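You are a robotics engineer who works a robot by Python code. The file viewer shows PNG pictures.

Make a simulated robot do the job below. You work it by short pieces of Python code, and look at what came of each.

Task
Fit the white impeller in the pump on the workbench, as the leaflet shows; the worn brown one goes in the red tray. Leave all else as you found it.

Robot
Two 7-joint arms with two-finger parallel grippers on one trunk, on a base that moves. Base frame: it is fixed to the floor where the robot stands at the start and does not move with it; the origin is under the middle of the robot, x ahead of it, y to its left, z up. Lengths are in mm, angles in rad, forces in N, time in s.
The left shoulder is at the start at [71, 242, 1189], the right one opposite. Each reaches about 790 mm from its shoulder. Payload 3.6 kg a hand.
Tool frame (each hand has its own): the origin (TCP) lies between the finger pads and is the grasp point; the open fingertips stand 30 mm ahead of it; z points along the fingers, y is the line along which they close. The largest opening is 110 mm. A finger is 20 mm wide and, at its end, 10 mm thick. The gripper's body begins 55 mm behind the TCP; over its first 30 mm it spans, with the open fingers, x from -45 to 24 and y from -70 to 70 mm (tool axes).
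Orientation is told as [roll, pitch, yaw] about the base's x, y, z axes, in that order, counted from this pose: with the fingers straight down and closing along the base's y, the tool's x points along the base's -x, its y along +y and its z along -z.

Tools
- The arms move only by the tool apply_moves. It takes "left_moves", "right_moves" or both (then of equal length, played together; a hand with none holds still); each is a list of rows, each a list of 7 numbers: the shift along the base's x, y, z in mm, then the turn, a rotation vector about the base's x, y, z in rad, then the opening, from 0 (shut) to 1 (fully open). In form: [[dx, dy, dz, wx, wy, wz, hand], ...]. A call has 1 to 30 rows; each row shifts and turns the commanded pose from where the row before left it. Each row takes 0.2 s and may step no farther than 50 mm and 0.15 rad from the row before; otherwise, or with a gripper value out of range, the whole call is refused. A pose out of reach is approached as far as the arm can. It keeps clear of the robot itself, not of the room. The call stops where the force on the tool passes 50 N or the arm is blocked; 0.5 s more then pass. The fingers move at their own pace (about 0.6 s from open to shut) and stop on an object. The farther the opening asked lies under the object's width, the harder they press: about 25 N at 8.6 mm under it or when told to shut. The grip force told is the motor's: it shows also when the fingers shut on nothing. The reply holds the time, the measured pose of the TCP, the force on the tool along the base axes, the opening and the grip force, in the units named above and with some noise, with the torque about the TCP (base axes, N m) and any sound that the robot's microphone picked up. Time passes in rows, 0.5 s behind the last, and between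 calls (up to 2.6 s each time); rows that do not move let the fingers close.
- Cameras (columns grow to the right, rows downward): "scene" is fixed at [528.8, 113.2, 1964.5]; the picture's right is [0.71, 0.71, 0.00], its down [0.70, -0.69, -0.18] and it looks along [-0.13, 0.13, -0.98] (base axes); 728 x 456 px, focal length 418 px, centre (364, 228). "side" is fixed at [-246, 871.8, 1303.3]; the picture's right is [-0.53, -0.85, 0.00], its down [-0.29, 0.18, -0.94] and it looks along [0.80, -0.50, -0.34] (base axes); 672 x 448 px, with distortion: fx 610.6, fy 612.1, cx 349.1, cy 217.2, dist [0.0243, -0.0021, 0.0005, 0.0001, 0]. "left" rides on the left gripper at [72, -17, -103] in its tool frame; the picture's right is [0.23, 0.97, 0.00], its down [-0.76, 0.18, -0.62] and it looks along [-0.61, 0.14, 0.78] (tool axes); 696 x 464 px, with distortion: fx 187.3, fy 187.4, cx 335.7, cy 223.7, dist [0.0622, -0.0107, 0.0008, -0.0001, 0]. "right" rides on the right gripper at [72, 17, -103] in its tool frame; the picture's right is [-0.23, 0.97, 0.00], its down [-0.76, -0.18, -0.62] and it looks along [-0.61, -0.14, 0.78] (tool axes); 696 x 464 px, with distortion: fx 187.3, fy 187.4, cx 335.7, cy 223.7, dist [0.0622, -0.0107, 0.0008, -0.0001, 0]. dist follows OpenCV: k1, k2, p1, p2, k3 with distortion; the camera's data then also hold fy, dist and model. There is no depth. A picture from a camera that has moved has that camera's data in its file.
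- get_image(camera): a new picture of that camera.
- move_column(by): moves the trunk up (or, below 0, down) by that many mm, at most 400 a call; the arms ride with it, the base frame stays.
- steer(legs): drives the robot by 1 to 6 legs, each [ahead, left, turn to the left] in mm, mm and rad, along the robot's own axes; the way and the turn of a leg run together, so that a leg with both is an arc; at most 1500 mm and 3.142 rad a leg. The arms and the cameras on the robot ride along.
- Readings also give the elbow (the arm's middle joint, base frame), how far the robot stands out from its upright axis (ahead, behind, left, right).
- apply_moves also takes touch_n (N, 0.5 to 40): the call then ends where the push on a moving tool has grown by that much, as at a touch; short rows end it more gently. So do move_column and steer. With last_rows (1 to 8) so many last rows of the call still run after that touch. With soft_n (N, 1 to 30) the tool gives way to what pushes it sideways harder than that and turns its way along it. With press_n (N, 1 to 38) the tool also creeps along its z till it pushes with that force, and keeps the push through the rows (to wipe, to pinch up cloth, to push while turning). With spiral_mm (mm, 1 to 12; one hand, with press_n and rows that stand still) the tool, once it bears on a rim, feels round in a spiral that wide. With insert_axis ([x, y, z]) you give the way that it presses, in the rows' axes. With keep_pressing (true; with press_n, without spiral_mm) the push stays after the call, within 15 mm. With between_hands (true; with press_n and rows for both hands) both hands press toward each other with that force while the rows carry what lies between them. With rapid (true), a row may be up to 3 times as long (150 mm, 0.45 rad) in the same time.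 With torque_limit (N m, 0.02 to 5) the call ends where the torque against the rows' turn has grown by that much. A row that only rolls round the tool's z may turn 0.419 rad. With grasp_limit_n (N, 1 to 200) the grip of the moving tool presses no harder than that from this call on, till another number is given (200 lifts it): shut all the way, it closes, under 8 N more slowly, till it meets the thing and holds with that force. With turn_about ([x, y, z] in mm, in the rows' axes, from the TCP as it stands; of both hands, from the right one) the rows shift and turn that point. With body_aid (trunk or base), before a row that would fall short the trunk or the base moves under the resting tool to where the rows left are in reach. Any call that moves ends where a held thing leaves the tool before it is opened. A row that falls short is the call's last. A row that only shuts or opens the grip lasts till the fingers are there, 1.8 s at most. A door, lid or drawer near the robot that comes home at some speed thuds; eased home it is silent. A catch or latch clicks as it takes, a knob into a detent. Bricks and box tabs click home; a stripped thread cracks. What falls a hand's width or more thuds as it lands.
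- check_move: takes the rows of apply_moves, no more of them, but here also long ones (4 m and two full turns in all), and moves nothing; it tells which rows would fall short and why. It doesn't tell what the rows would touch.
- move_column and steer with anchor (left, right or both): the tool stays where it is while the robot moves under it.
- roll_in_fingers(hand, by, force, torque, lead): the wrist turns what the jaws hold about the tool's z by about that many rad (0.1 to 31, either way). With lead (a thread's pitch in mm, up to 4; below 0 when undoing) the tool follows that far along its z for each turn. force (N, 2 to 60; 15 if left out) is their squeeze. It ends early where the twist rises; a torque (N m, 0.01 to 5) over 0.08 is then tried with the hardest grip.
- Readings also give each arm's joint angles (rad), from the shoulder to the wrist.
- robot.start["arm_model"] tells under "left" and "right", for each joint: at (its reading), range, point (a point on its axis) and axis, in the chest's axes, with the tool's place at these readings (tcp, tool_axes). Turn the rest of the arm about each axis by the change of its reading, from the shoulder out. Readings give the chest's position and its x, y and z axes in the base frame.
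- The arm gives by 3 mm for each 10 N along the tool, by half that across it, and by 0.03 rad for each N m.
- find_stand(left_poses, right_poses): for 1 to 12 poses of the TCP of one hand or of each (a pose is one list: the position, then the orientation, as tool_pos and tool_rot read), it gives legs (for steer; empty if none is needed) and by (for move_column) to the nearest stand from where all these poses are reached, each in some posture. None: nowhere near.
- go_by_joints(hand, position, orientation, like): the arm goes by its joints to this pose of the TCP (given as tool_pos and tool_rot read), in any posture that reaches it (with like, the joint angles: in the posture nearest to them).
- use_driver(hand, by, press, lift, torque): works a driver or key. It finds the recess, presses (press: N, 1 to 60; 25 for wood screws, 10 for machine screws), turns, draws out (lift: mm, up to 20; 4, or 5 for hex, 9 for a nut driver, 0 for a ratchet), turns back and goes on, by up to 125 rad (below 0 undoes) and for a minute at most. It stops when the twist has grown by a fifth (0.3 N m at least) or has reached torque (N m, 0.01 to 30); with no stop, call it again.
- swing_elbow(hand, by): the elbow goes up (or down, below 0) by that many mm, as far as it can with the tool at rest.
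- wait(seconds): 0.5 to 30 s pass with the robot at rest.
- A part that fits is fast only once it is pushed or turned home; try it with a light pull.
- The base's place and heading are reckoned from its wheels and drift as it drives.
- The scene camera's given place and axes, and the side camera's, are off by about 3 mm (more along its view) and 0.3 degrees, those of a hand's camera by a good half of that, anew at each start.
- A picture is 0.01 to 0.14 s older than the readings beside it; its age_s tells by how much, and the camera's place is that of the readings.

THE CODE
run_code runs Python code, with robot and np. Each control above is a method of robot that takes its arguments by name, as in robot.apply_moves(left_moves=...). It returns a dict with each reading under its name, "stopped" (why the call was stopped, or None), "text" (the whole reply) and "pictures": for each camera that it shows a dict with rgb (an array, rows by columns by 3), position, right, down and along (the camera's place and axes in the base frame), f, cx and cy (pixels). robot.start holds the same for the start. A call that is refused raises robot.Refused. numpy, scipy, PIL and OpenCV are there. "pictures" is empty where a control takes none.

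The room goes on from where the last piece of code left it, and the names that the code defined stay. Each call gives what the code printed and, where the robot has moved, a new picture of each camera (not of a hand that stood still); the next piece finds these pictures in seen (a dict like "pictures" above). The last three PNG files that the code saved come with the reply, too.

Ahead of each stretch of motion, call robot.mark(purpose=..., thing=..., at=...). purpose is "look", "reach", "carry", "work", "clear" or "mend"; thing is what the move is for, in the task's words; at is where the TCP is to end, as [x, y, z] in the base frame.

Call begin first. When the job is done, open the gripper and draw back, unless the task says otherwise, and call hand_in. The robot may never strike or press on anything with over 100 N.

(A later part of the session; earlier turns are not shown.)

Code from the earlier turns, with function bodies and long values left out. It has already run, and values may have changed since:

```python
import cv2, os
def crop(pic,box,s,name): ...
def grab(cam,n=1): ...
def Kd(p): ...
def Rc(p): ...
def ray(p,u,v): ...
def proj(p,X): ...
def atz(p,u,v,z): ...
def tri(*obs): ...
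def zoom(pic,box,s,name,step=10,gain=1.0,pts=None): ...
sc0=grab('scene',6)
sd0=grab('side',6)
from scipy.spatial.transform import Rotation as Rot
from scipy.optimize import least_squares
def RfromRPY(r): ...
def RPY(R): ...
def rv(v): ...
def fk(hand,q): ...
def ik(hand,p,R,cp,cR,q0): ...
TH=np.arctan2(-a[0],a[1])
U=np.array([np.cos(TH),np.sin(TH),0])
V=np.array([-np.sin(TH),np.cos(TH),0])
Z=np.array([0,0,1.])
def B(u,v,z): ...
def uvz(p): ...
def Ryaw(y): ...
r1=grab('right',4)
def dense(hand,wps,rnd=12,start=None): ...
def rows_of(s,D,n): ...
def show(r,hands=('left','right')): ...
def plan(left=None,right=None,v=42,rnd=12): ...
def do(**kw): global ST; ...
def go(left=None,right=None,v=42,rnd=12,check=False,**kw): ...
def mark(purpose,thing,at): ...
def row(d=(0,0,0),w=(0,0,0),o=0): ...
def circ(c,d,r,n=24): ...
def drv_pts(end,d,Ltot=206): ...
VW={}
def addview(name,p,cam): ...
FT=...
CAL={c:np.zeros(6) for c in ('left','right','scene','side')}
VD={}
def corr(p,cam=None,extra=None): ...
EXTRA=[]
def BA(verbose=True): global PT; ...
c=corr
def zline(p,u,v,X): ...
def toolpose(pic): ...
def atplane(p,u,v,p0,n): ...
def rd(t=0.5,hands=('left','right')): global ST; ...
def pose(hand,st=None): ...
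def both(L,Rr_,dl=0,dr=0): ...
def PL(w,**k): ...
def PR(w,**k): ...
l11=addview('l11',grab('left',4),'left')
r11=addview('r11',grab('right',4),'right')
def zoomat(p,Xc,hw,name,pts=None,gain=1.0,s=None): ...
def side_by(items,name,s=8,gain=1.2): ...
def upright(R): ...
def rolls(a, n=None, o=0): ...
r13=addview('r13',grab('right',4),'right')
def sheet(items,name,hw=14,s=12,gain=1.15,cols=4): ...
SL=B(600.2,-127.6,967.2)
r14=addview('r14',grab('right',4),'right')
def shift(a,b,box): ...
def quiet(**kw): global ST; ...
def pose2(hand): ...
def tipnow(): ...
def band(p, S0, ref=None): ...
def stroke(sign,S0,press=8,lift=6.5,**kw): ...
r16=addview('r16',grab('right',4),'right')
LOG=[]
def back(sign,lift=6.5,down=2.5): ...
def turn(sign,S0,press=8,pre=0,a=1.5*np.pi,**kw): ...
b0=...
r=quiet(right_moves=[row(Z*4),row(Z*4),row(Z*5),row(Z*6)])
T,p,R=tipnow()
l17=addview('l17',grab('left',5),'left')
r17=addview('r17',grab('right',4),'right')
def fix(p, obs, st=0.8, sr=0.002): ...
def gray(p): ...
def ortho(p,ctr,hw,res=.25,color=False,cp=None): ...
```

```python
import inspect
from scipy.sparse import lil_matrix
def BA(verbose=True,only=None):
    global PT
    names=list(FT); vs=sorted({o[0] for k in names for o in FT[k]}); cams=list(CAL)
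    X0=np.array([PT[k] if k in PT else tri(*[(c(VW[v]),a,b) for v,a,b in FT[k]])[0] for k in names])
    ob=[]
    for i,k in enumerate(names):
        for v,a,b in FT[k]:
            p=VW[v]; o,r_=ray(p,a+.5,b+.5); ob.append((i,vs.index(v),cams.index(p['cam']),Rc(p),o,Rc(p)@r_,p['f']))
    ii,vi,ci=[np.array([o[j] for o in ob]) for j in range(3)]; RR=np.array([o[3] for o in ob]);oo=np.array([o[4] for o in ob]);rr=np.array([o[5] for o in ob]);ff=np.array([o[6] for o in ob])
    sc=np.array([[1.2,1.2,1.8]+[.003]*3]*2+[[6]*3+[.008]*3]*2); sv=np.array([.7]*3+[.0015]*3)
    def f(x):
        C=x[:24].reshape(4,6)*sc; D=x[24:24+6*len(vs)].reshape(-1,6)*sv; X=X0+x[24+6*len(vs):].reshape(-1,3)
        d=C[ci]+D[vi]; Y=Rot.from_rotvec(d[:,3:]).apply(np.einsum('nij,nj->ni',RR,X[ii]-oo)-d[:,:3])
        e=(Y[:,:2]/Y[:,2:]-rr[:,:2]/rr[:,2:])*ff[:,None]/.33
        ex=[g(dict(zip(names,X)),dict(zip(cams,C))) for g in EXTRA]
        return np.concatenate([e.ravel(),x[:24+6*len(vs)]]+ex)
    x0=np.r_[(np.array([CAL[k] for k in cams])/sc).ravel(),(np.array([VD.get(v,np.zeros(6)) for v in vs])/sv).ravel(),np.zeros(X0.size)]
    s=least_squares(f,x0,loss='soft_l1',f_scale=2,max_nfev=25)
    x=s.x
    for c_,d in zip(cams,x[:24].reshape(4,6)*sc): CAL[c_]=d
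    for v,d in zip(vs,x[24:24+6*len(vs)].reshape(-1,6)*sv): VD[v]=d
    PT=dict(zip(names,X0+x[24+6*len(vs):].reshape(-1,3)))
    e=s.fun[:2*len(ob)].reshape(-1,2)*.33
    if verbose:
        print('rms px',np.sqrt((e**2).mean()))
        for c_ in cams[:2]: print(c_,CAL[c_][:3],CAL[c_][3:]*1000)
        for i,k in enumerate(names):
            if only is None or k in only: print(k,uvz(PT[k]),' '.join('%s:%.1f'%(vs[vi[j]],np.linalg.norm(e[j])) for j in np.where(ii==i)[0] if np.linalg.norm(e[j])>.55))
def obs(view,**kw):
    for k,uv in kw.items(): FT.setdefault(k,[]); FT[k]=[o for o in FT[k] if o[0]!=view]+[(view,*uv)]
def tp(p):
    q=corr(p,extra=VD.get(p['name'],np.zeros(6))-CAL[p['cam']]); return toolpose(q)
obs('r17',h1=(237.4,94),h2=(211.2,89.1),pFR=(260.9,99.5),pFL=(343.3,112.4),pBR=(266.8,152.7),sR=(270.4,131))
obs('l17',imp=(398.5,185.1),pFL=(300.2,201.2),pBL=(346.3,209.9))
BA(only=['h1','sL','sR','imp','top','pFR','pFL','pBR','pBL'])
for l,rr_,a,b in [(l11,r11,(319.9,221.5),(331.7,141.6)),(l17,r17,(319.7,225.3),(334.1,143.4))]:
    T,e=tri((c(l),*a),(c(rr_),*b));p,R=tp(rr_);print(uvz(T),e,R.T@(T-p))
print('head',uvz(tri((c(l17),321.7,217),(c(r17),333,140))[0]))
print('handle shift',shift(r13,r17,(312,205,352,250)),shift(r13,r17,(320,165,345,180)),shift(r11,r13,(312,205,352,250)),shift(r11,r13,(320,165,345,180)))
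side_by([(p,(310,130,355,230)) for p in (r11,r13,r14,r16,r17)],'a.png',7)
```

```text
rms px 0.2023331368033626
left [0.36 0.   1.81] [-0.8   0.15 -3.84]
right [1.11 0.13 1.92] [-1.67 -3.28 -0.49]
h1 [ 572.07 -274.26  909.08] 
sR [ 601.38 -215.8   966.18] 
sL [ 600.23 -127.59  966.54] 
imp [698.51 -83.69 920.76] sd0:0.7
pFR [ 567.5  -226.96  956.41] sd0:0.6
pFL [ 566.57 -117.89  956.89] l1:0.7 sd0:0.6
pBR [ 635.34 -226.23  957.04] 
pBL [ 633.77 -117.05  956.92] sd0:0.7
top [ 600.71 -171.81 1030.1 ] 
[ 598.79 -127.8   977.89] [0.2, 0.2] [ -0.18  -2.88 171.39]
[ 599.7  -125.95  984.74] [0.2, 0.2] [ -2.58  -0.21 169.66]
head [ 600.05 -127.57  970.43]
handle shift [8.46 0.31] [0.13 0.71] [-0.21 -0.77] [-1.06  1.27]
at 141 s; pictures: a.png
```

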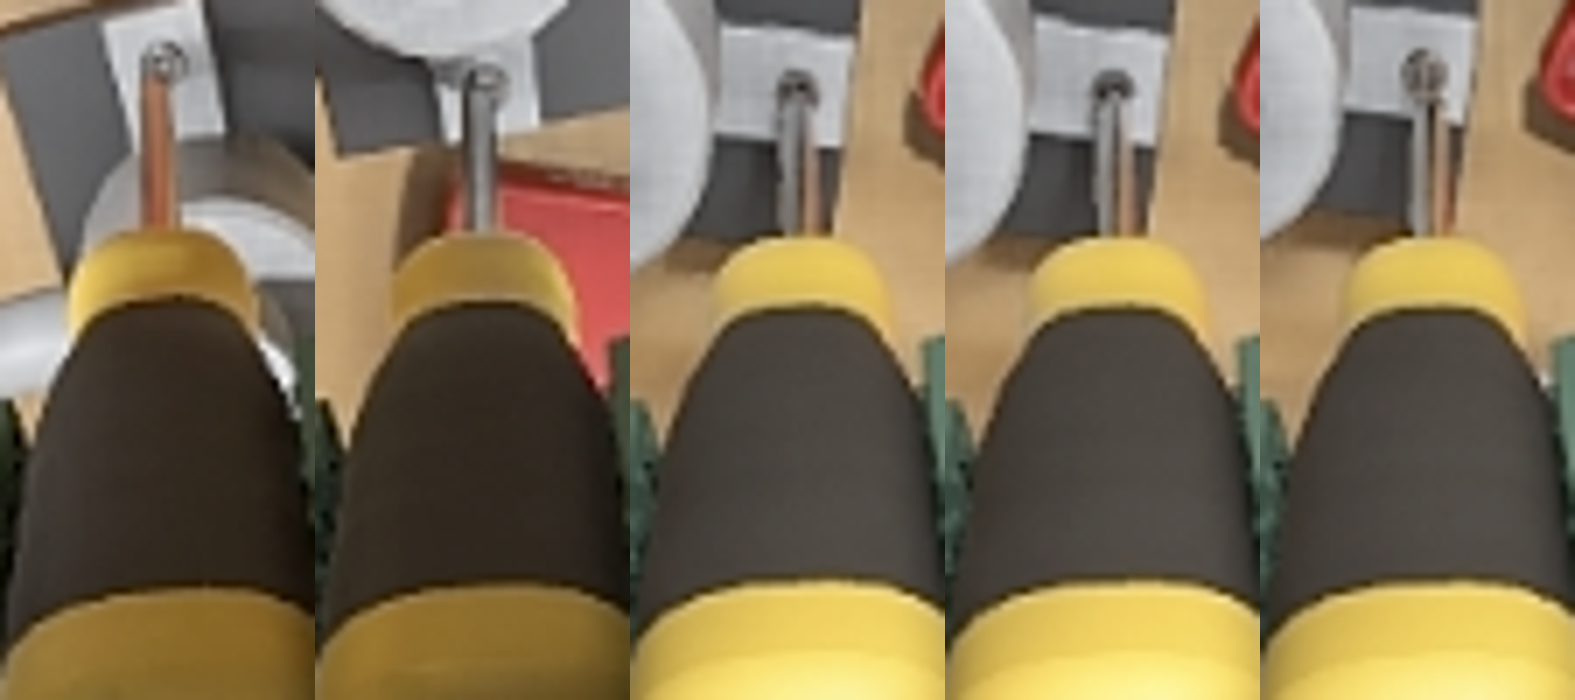

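```python
TIP=np.array([-2.5,-0.3,169.7]);SR=B(601.4,-215.8,966.6)
p,R=tp(r17);Ru=upright(R)
def tipwp(T,a): Rn=rv(-Z*a)@Ru; return (T-Rn@TIP,Rn,0)
s_,D_=dense('right',[tipwp(B(600,-128,1050),1.5),tipwp(B(601.4,-215.8,1050),3.2),tipwp(SR+6*Z,5.0)],rnd=50,start=(p,R))
rows=rows_of(s_,D_,15)
mark('reach','right screw',tipwp(SR+6*Z,5.0)[0])
r=do(right_moves=rows+[row()],rapid=True)
T,p,R=tipnow();print(uvz(T))
r18=addview('r18',grab('right',4),'right')
sheet([(r18,k) for k in ('h1','h2','pFR','pFL','pBR','pBL','imp')]+[(r18,np.array([PT['sR'],T]))],'a.png',hw=12,s=13)
```

```text
t 143.9 stopped: None
  right uvz [ 602.29 -214.69 1140.7 ] rot [0.003, 0.02, 1.879] F [-0.13 -1.   -0.1 ] T [0.01, 0.02, -0.03] open 29.2 grip 25.2 q [ 2.38  0.11 -1.94  1.55 -1.39  1.66  2.24]
  > right joints allow a turn about the tool's z of: [0.698, -5.236]
[ 602.24 -215.61  970.84]
at 144 s; pictures: scene, right, side, a.png
```

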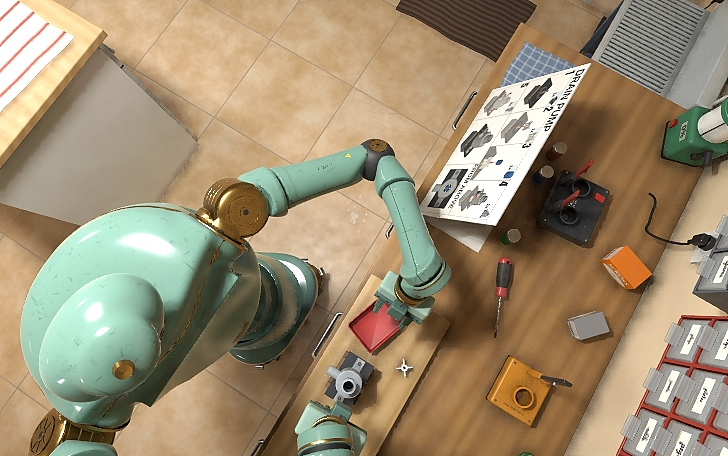

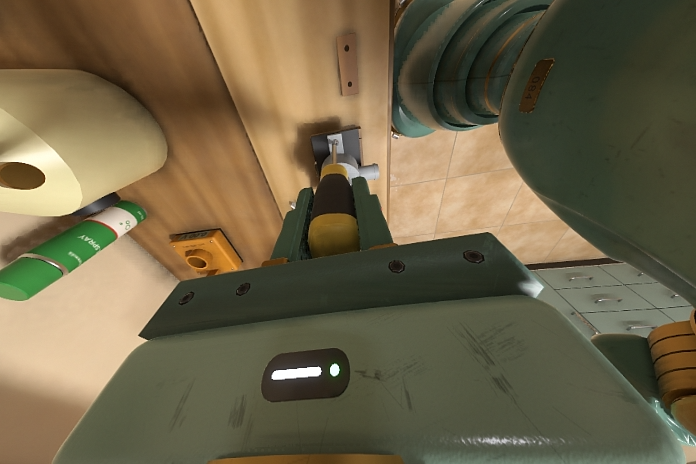

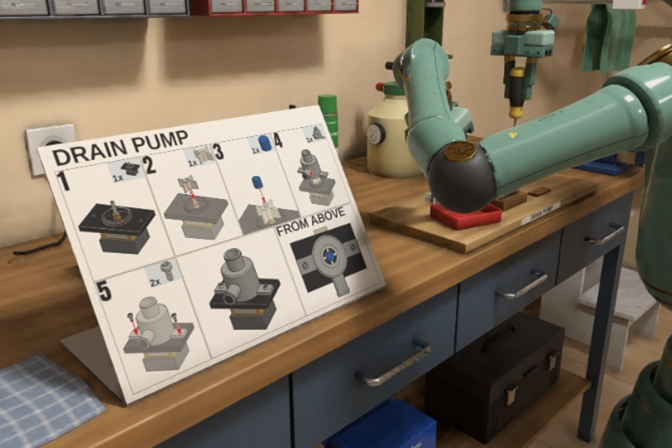

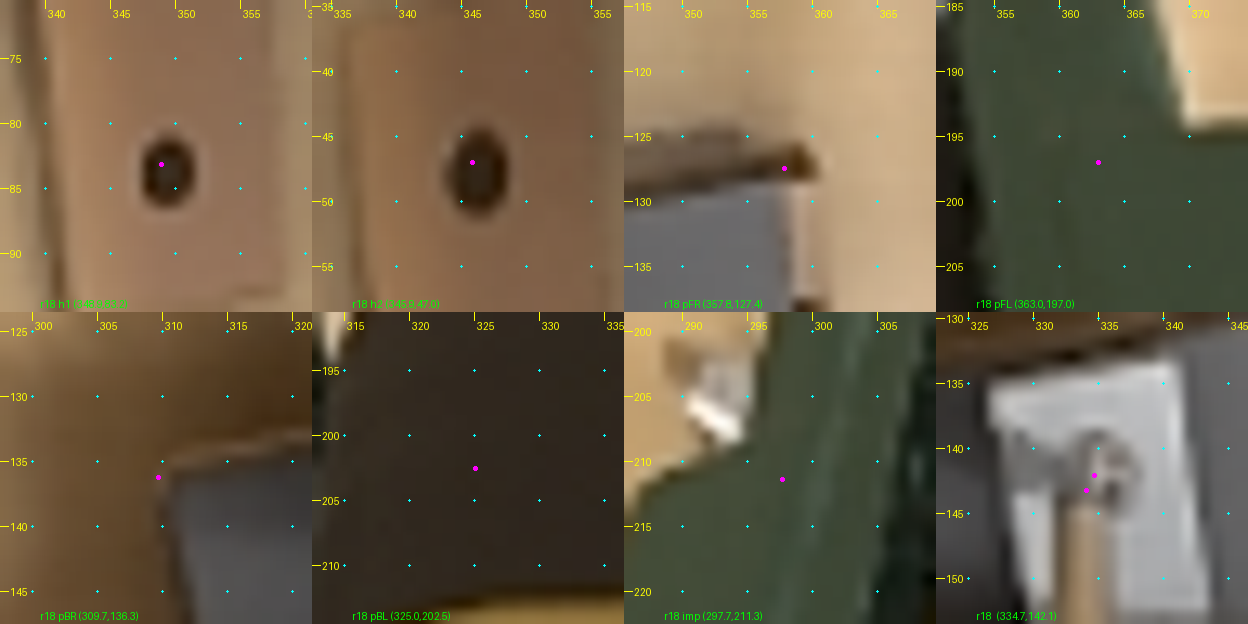

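```python
obs('r18',h1=(349.4,83.8),h2=(346.3,47.8),pFR=(358.2,128.3),pBR=(310.2,136.6),sR=(335.1,142.3));BA(False)
p,R=tp(r18);T=p+R@TIP;SR=PT['sR'].copy();print(uvz(T),uvz(SR))
d=SR+0.7*Z-T
mark('work','right screw',p+d)
r=quiet(right_moves=[row([d[0],d[1],d[2]/2])])
r=quiet(right_moves=[row(Z*d[2]/2),row()]+rolls(-2.0,9)+rolls(-3.0),press_n=11)
T,p,R=tipnow();print('t',r['time'],'tip',uvz(T),'F',uvz(np.array(r['right_ft_force'])),'T',uvz(np.array(r['right_torque'])))
r19=addview('r19',grab('right',4),'right');sd19=addview('sd19',grab('side',6),'side')
sheet([(r19,np.array([PT['sR'],T]))],'a.png',hw=20,s=18)
```

```text
[ 602.63 -216.1   970.73] [ 601.29 -215.77  966.03]
t 148.7 tip [ 601.27 -214.47  966.26] F [ 0.51 -0.02  9.4 ] T [-0.01 -0.12 -0.02]
at 149 s; pictures: scene, right, side, a.png
```

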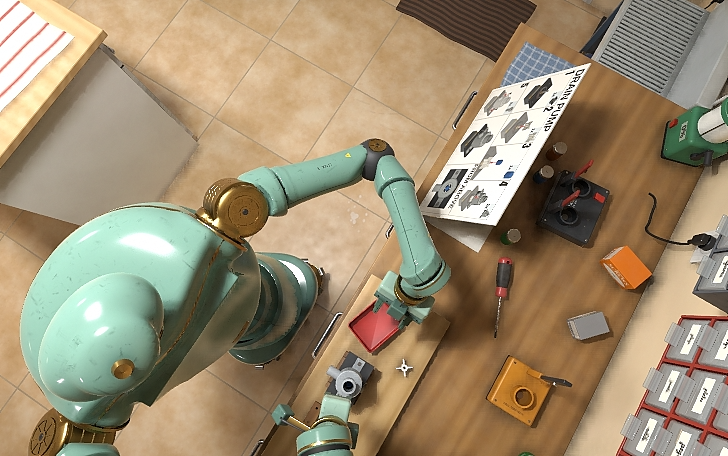

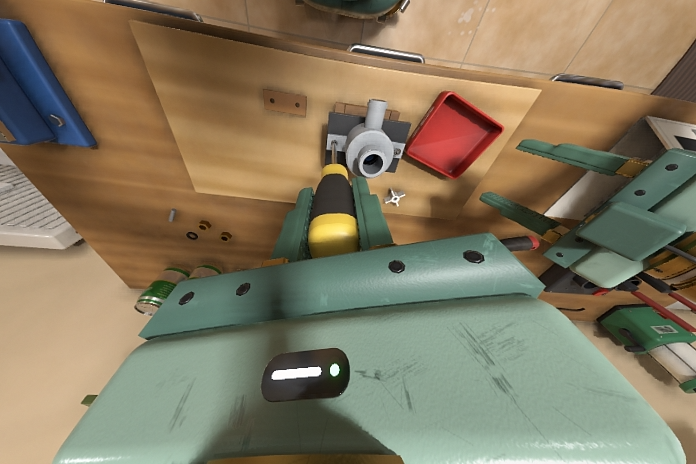

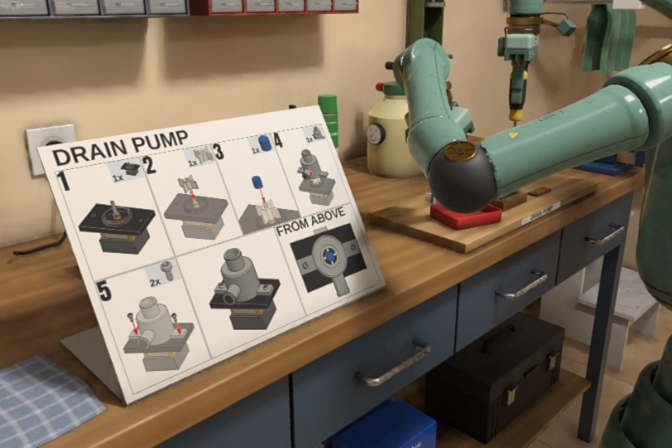

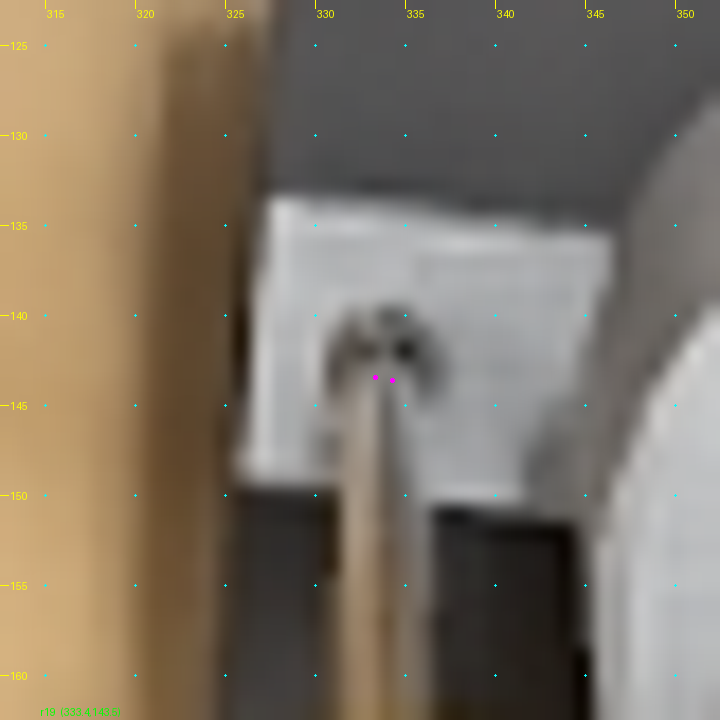

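```python
def siderise(ref,box):
    q=grab('side',6); s=shift(ref,q,box); return -s[1]*2.2, s[0]*2.1
BOXR=(506,92,528,122)
def turn(sign,ref,box,press=7,pre=0,a=1.5*np.pi,n=None,**kw):
    r=quiet(right_moves=[row(-Z*pre)]+rolls(sign*a,n),press_n=press,**kw)
    T,p,R=tipnow(); b=siderise(ref,box)
    print('t',r['time'],'tip',uvz(T),'rise %.2f side %.2f'%b,'F',uvz(np.array(r['right_ft_force'])),'T',uvz(np.array(r['right_torque'])),'q7',r['right_joint angles'][6]); return r,b[0]
for i in range(2):
    r=back(-1,lift=7.5 if i==0 else 6.5,down=2)
    r,b=turn(-1,sd19,BOXR,press=8)
    if r['stopped'] or b<-2.2: break
r20=addview('r20',grab('right',4),'right')
side_by([(p,(315,125,355,175)) for p in (r19,r20)],'a.png',12)
```

```text
t 154.8 tip [ 602.13 -214.67  966.06] rise 0.68 side 0.64 F [ 0.95 -0.33  8.4 ] T [ 0.   -0.22  0.  ] q7 -2.735
t 160.9 tip [ 601.06 -214.51  966.21] rise 1.35 side 0.10 F [ 0.71 -0.47  9.2 ] T [-0.09 -0.16 -0.02] q7 -2.742
at 161 s; pictures: scene, side, a.png
```

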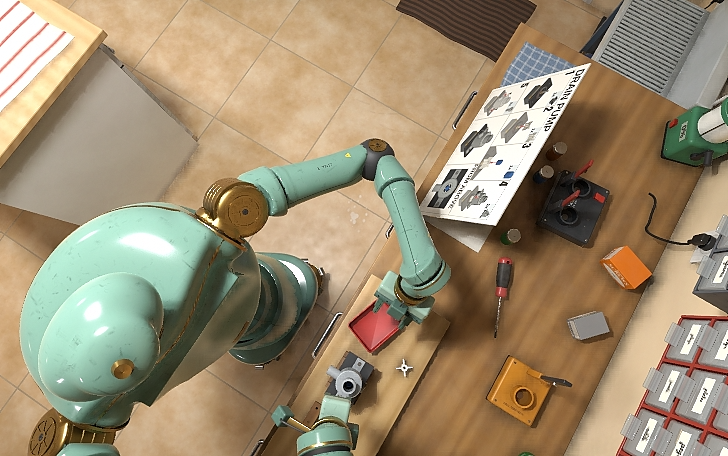

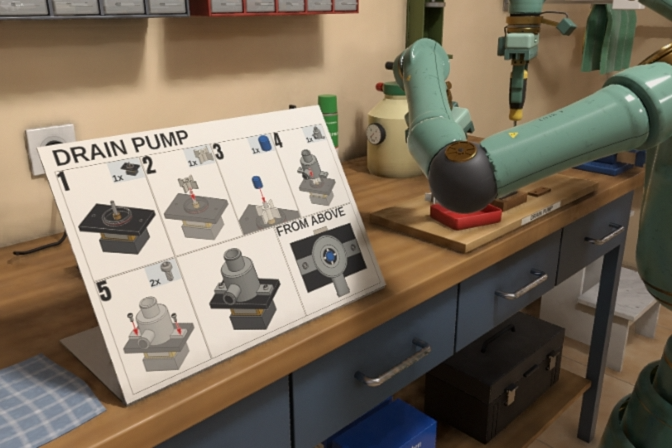

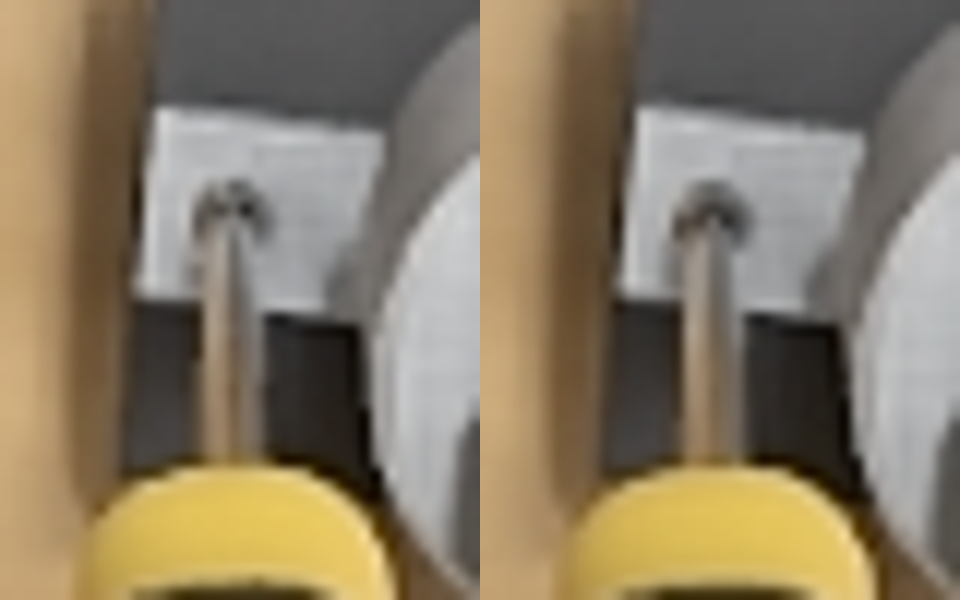

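```python
b0=1.35
for i in range(5):
    r=back(-1,lift=6.8,down=2)
    r,b=turn(-1,sd19,BOXR,press=7)
    if r['stopped'] or b-b0<.25 or b-b0>1.3: break
    b0=b
r21=addview('r21',grab('right',4),'right')
side_by([(p,(315,125,355,175)) for p in (r20,r21)],'a.png',12)
```

```text
t 167.3 tip [ 600.96 -214.3   967.5 ] rise 1.95 side 1.09 F [1.2  0.75 5.9 ] T [ 0.09 -0.12 -0.02] q7 -2.737
t 173.6 tip [ 600.69 -215.67  967.84] rise 2.82 side 0.99 F [0.87 0.21 5.8 ] T [ 0.17 -0.09  0.01] q7 -2.74
t 179.9 tip [ 600.86 -215.37  967.32] rise 2.96 side 0.53 F [0.16 0.68 7.4 ] T [ 0.   -0.04 -0.05] q7 -2.749
at 180 s; pictures: scene, side, a.png
```

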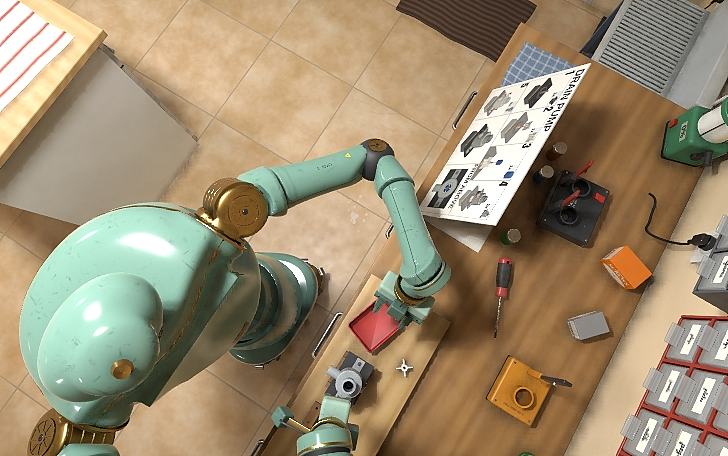

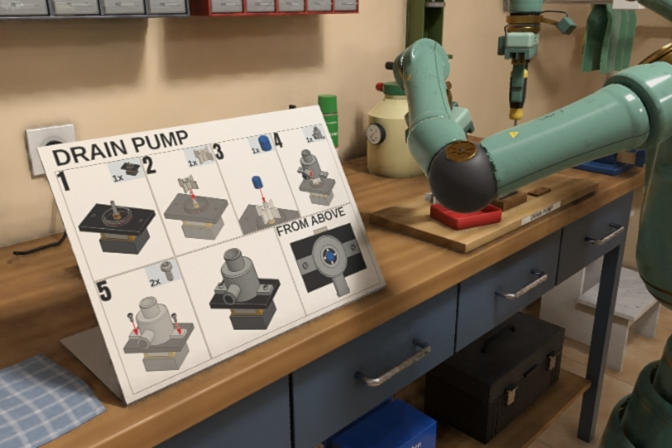

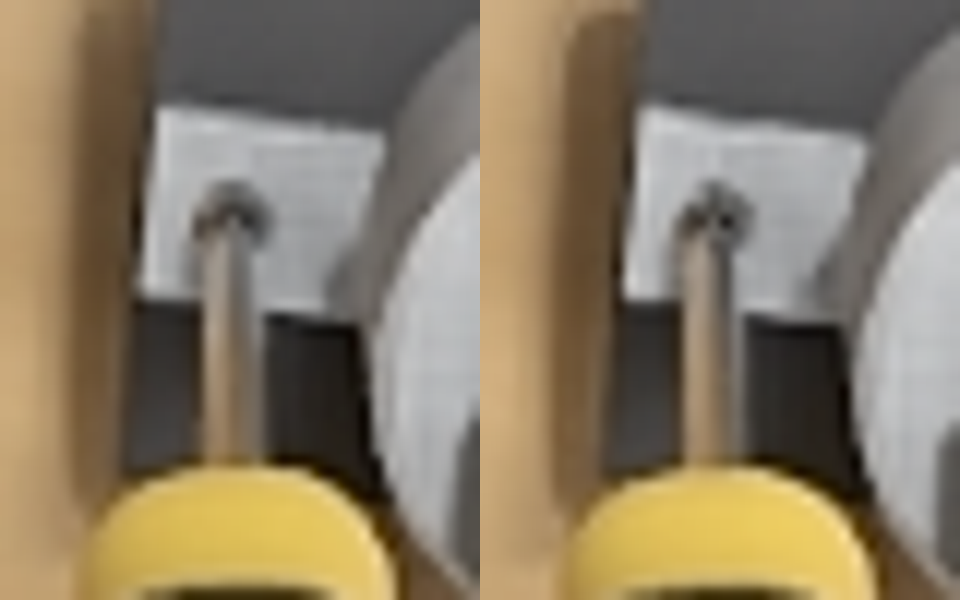

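```python
r=back(-1,lift=6.8,down=2)
r,b=turn(-1,sd19,BOXR,press=6)
print('housing radius',[np.linalg.norm((atz(c(sc0),*a,1007)-PT['top'])[:2]) for a in [(334.8,384),(361.7,384),(348,397.6)]],[np.linalg.norm((atz(c(sc0),*a,1030)-PT['top'])[:2]) for a in [(340.7,386),(355.3,386),(348,393.3)]])
C0=(PT['sL']+PT['sR'])/2;C0[2]=0;print(uvz(C0))
X=np.vstack([circ(C0+z*Z,Z,r_,32) for z,r_ in [(957,29),(1007,29),(1007,14),(1030,15)]])
zoom(r1,(445,85,585,200),8,'a.png',pts=proj(c(r1),X))
zoom(sd0,(465,130,535,215),10,'b.png',pts=proj(c(sd0),X),gain=1.3)
```

```text
t 186.1 tip [ 600.48 -216.    968.31] rise 2.72 side 1.43 F [-0.19 -0.37  5.5 ] T [ 0.02 -0.03  0.  ] q7 -2.737
housing radius [np.float64(28.999745842589498), np.float64(29.539562269388593), np.float64(28.561623777796626)] [np.float64(14.96200261153521), np.float64(16.03589395077672), np.float64(15.266391395902067)]
[ 600.71 -171.64    0.  ]
at 186 s; pictures: scene, side, a.png, b.png
```

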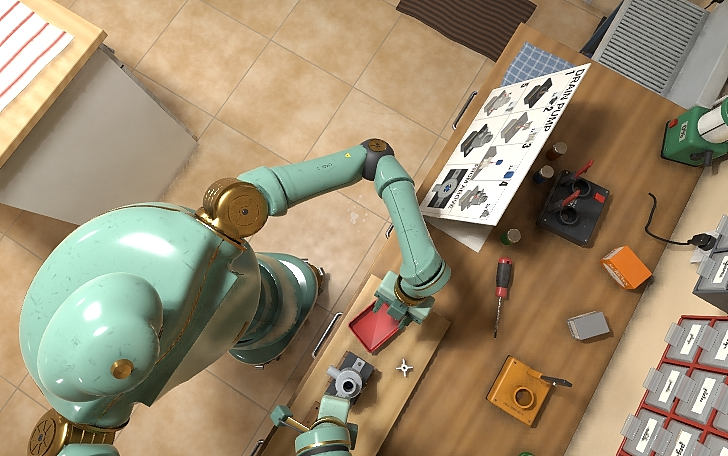

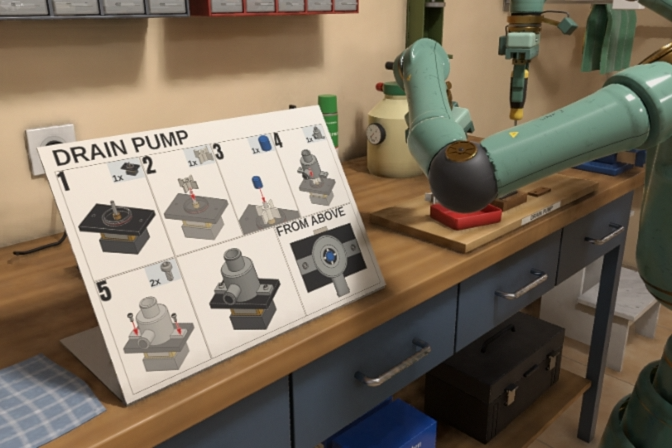

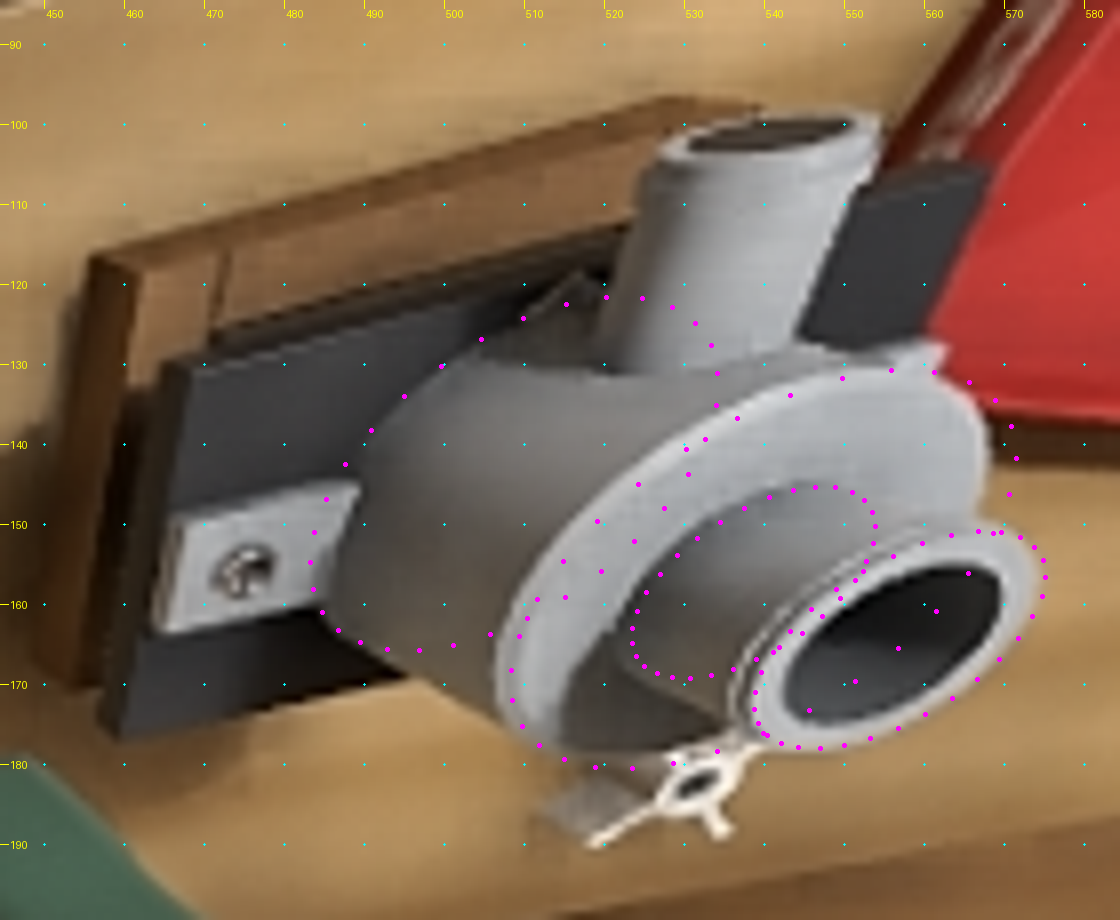

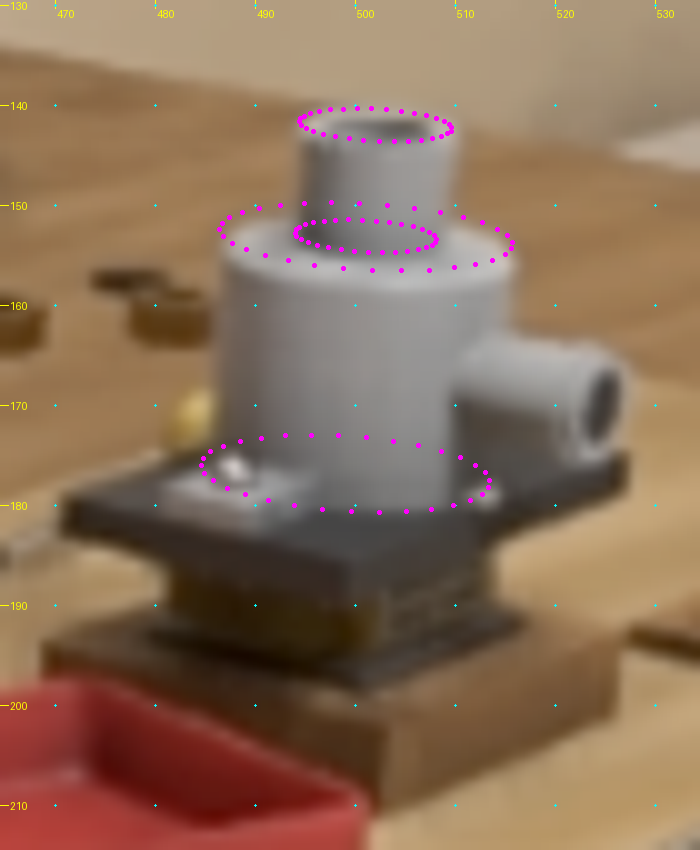

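```python
T,p,R=tipnow();SRcmd=(p,R)
RWr=Ryaw(TH);PWr=B(520,-395,1102)
RH=Ryaw(TH-0.6)
Rr_=PR([(p+45*Z,R),(B(560,-300,1170),Ryaw(TH+.15)),(PWr,RWr)],v=36)
L=PL([(B(600,-70,1085),rv(-U*.2)@Ryaw(TH-1.0),.72),(C0+1090*Z,RH,.72),(C0+1035*Z,RH,.72)],v=40)
m=both(L,Rr_,3,0);print(len(m['left_moves']),robot.check_move(**m)['text'])
mark('reach','pump housing',C0+1006*Z)
r=do(**m)
l22=addview('l22',grab('left',4),'left'); r22=addview('r22',grab('right',4),'right')
sheet([(l22,k) for k in ('h1','pFR','pFL','pBL','imp','sL')]+[(r22,k) for k in ('h1','h2','pFR','pFL','pBR','sR')],'a.png',hw=12,s=13)
```

```text
16 every row is in reach
t 189.7 stopped: None
  left uvz [ 598.68 -171.42 1033.8 ] rot [0.0, 0.006, -0.372] F [ 0.   0.  -0.7] T [0.0, 0.02, 0.0] open 79.7 grip 0.1 q [ 1.7   0.39 -1.45  1.83  2.3  -2.09  1.55]
  right uvz [ 521.04 -394.28 1099.2 ] rot [0.004, 0.007, 0.226] F [-0.26 -0.66 -1.  ] T [-0.01, 0.03, -0.02] open 29.2 grip 23.7 q [ 2.29  0.79 -1.85  2.25 -1.69  1.73 -2.3 ]
  > left joints allow a turn about the tool's z of: [5.061, -2.443]
  > right joints allow a turn about the tool's z of: [5.76, -0.698]
at 190 s; pictures: scene, right, left, side, a.png
```

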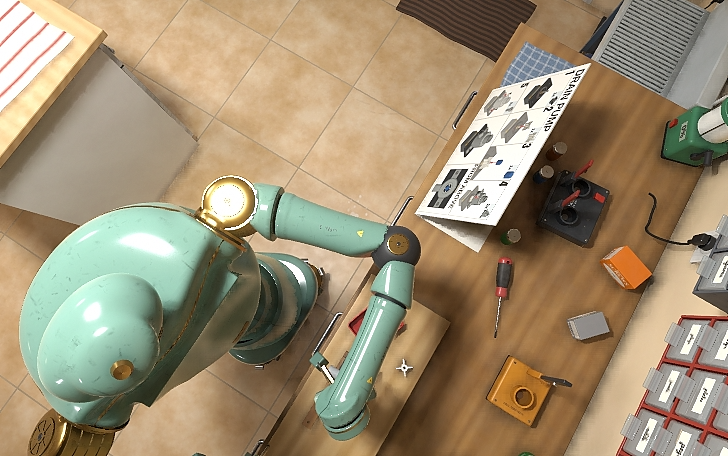

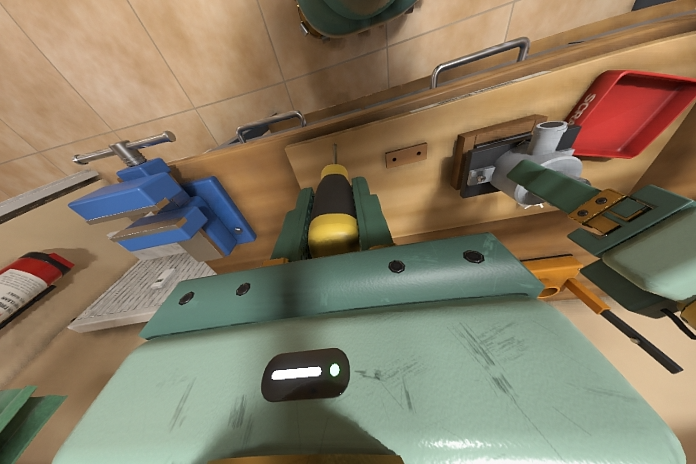

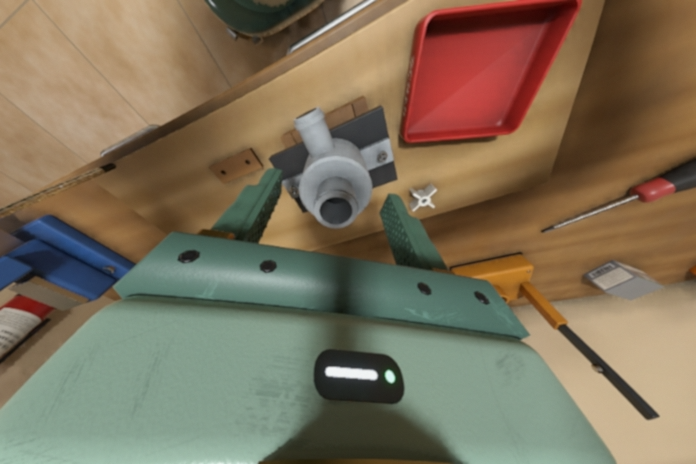

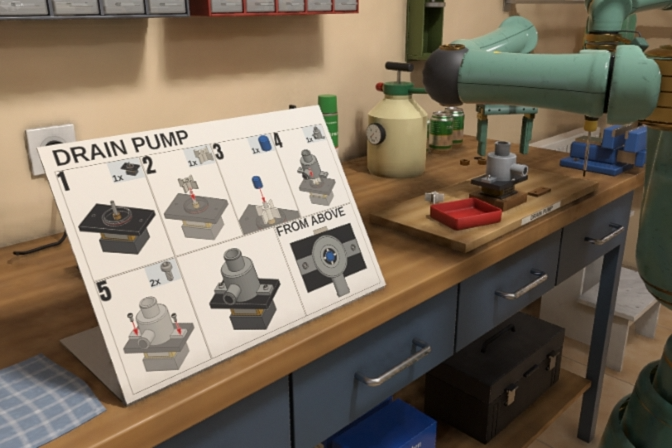

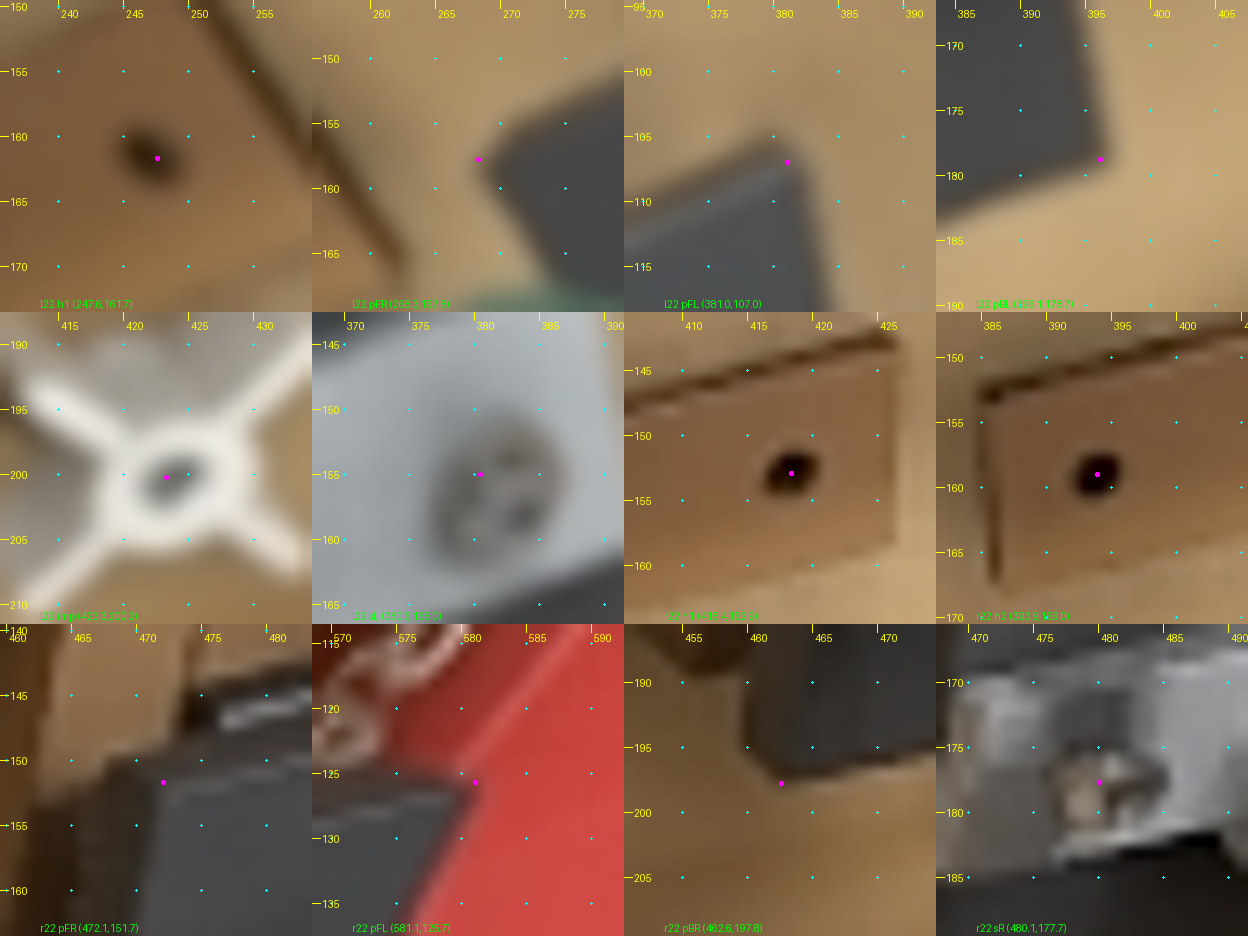

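```python
obs('l22',h1=(247.2,161.7),pFR=(268.3,157.8),pFL=(382,106.5),pBL=(397,179.2),imp=(423.8,200.6),top=(336,209.5))
obs('r22',h1=(418.3,152.9),h2=(393.9,159.1),pFR=(471.7,152.6),pFL=(581.3,126),pBR=(462.6,197.7))
FT['top']=[o for o in FT['top'] if o[0]!='l22']
BA(only=['top','sL','sR','imp'])
C0=(PT['sL']+PT['sR']+PT['top'])/3;C0[2]=0
p,R=tp(l22);print(uvz(p),RPY(R)*1000,uvz(C0))
def step(hand,start,p1,R1,n,o):
    s_,D_=dense(hand,[(p1,R1,o)],start=start);return rows_of(s_,D_,n)
r=do(left_moves=step('left',(p,R),C0+1006*Z,RH,3,.68)+[row(o=.68),row(o=0),row(o=0)])
l23=addview('l23',grab('left',4),'left'); r23=addview('r23',grab('right',4),'right');sd23=addview('sd23',grab('side',4),'side')
mark('carry','pump housing',B(675,-295,952))
r=do(left_moves=[row(Z*1.5)]*6,touch_n=15)
l24=addview('l24',grab('left',4),'left'); r24=addview('r24',grab('right',4),'right');sd24=addview('sd24',grab('side',4),'side')
side_by([(p,(260,100,420,260)) for p in (l23,l24)],'a.png',4)
side_by([(p,(465,125,535,200)) for p in (sd23,sd24)],'b.png',9,gain=1.4)
side_by([(p,(450,130,540,215)) for p in (r23,r24)],'c.png',7,gain=1.4)
```

```text
rms px 0.19939702927828265
left [ 0.16 -0.08  2.09] [-1.02 -0.02 -3.69]
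right [1.06 0.03 1.71] [-1.56 -3.18 -0.47]
sR [ 601.29 -215.81  966.12] 
sL [ 600.14 -127.55  966.64] 
imp [698.4  -83.68 920.88] sd0:0.7
top [ 600.61 -171.78 1030.18] 
[ 599.57 -171.59 1034.83] [   1.5     3.45 -369.93] [ 600.68 -171.71    0.  ]
t 191.7 stopped: None
  left uvz [ 601.31 -172.45 1004.8 ] rot [-0.001, 0.005, -0.371] F [0.29 0.34 0.4 ] T [-0.01, 0.01, 0.0] open 57.3 grip 25.1 q [ 1.63  0.39 -1.46  1.83  2.22 -2.06  1.52]
  > left_mean force: [-0.05, 0.19, 0.02]
  > right_mean force: [-0.03, -0.25, -0.64]
  > left joints allow a turn about the tool's z of: [5.061, -2.443]
t 193.4 stopped: None
  left uvz [ 601.6  -172.51 1013.3 ] rot [-0.001, 0.005, -0.371] F [-0.27  0.17 -0.8 ] T [-0.02, 0.05, -0.01] open 57.3 grip 25.4 q [ 1.66  0.39 -1.46  1.83  2.24 -2.06  1.53]
  > left joints allow a turn about the tool's z of: [5.061, -2.443]
at 193 s; pictures: scene, left, side, a.png, b.png, c.png
```

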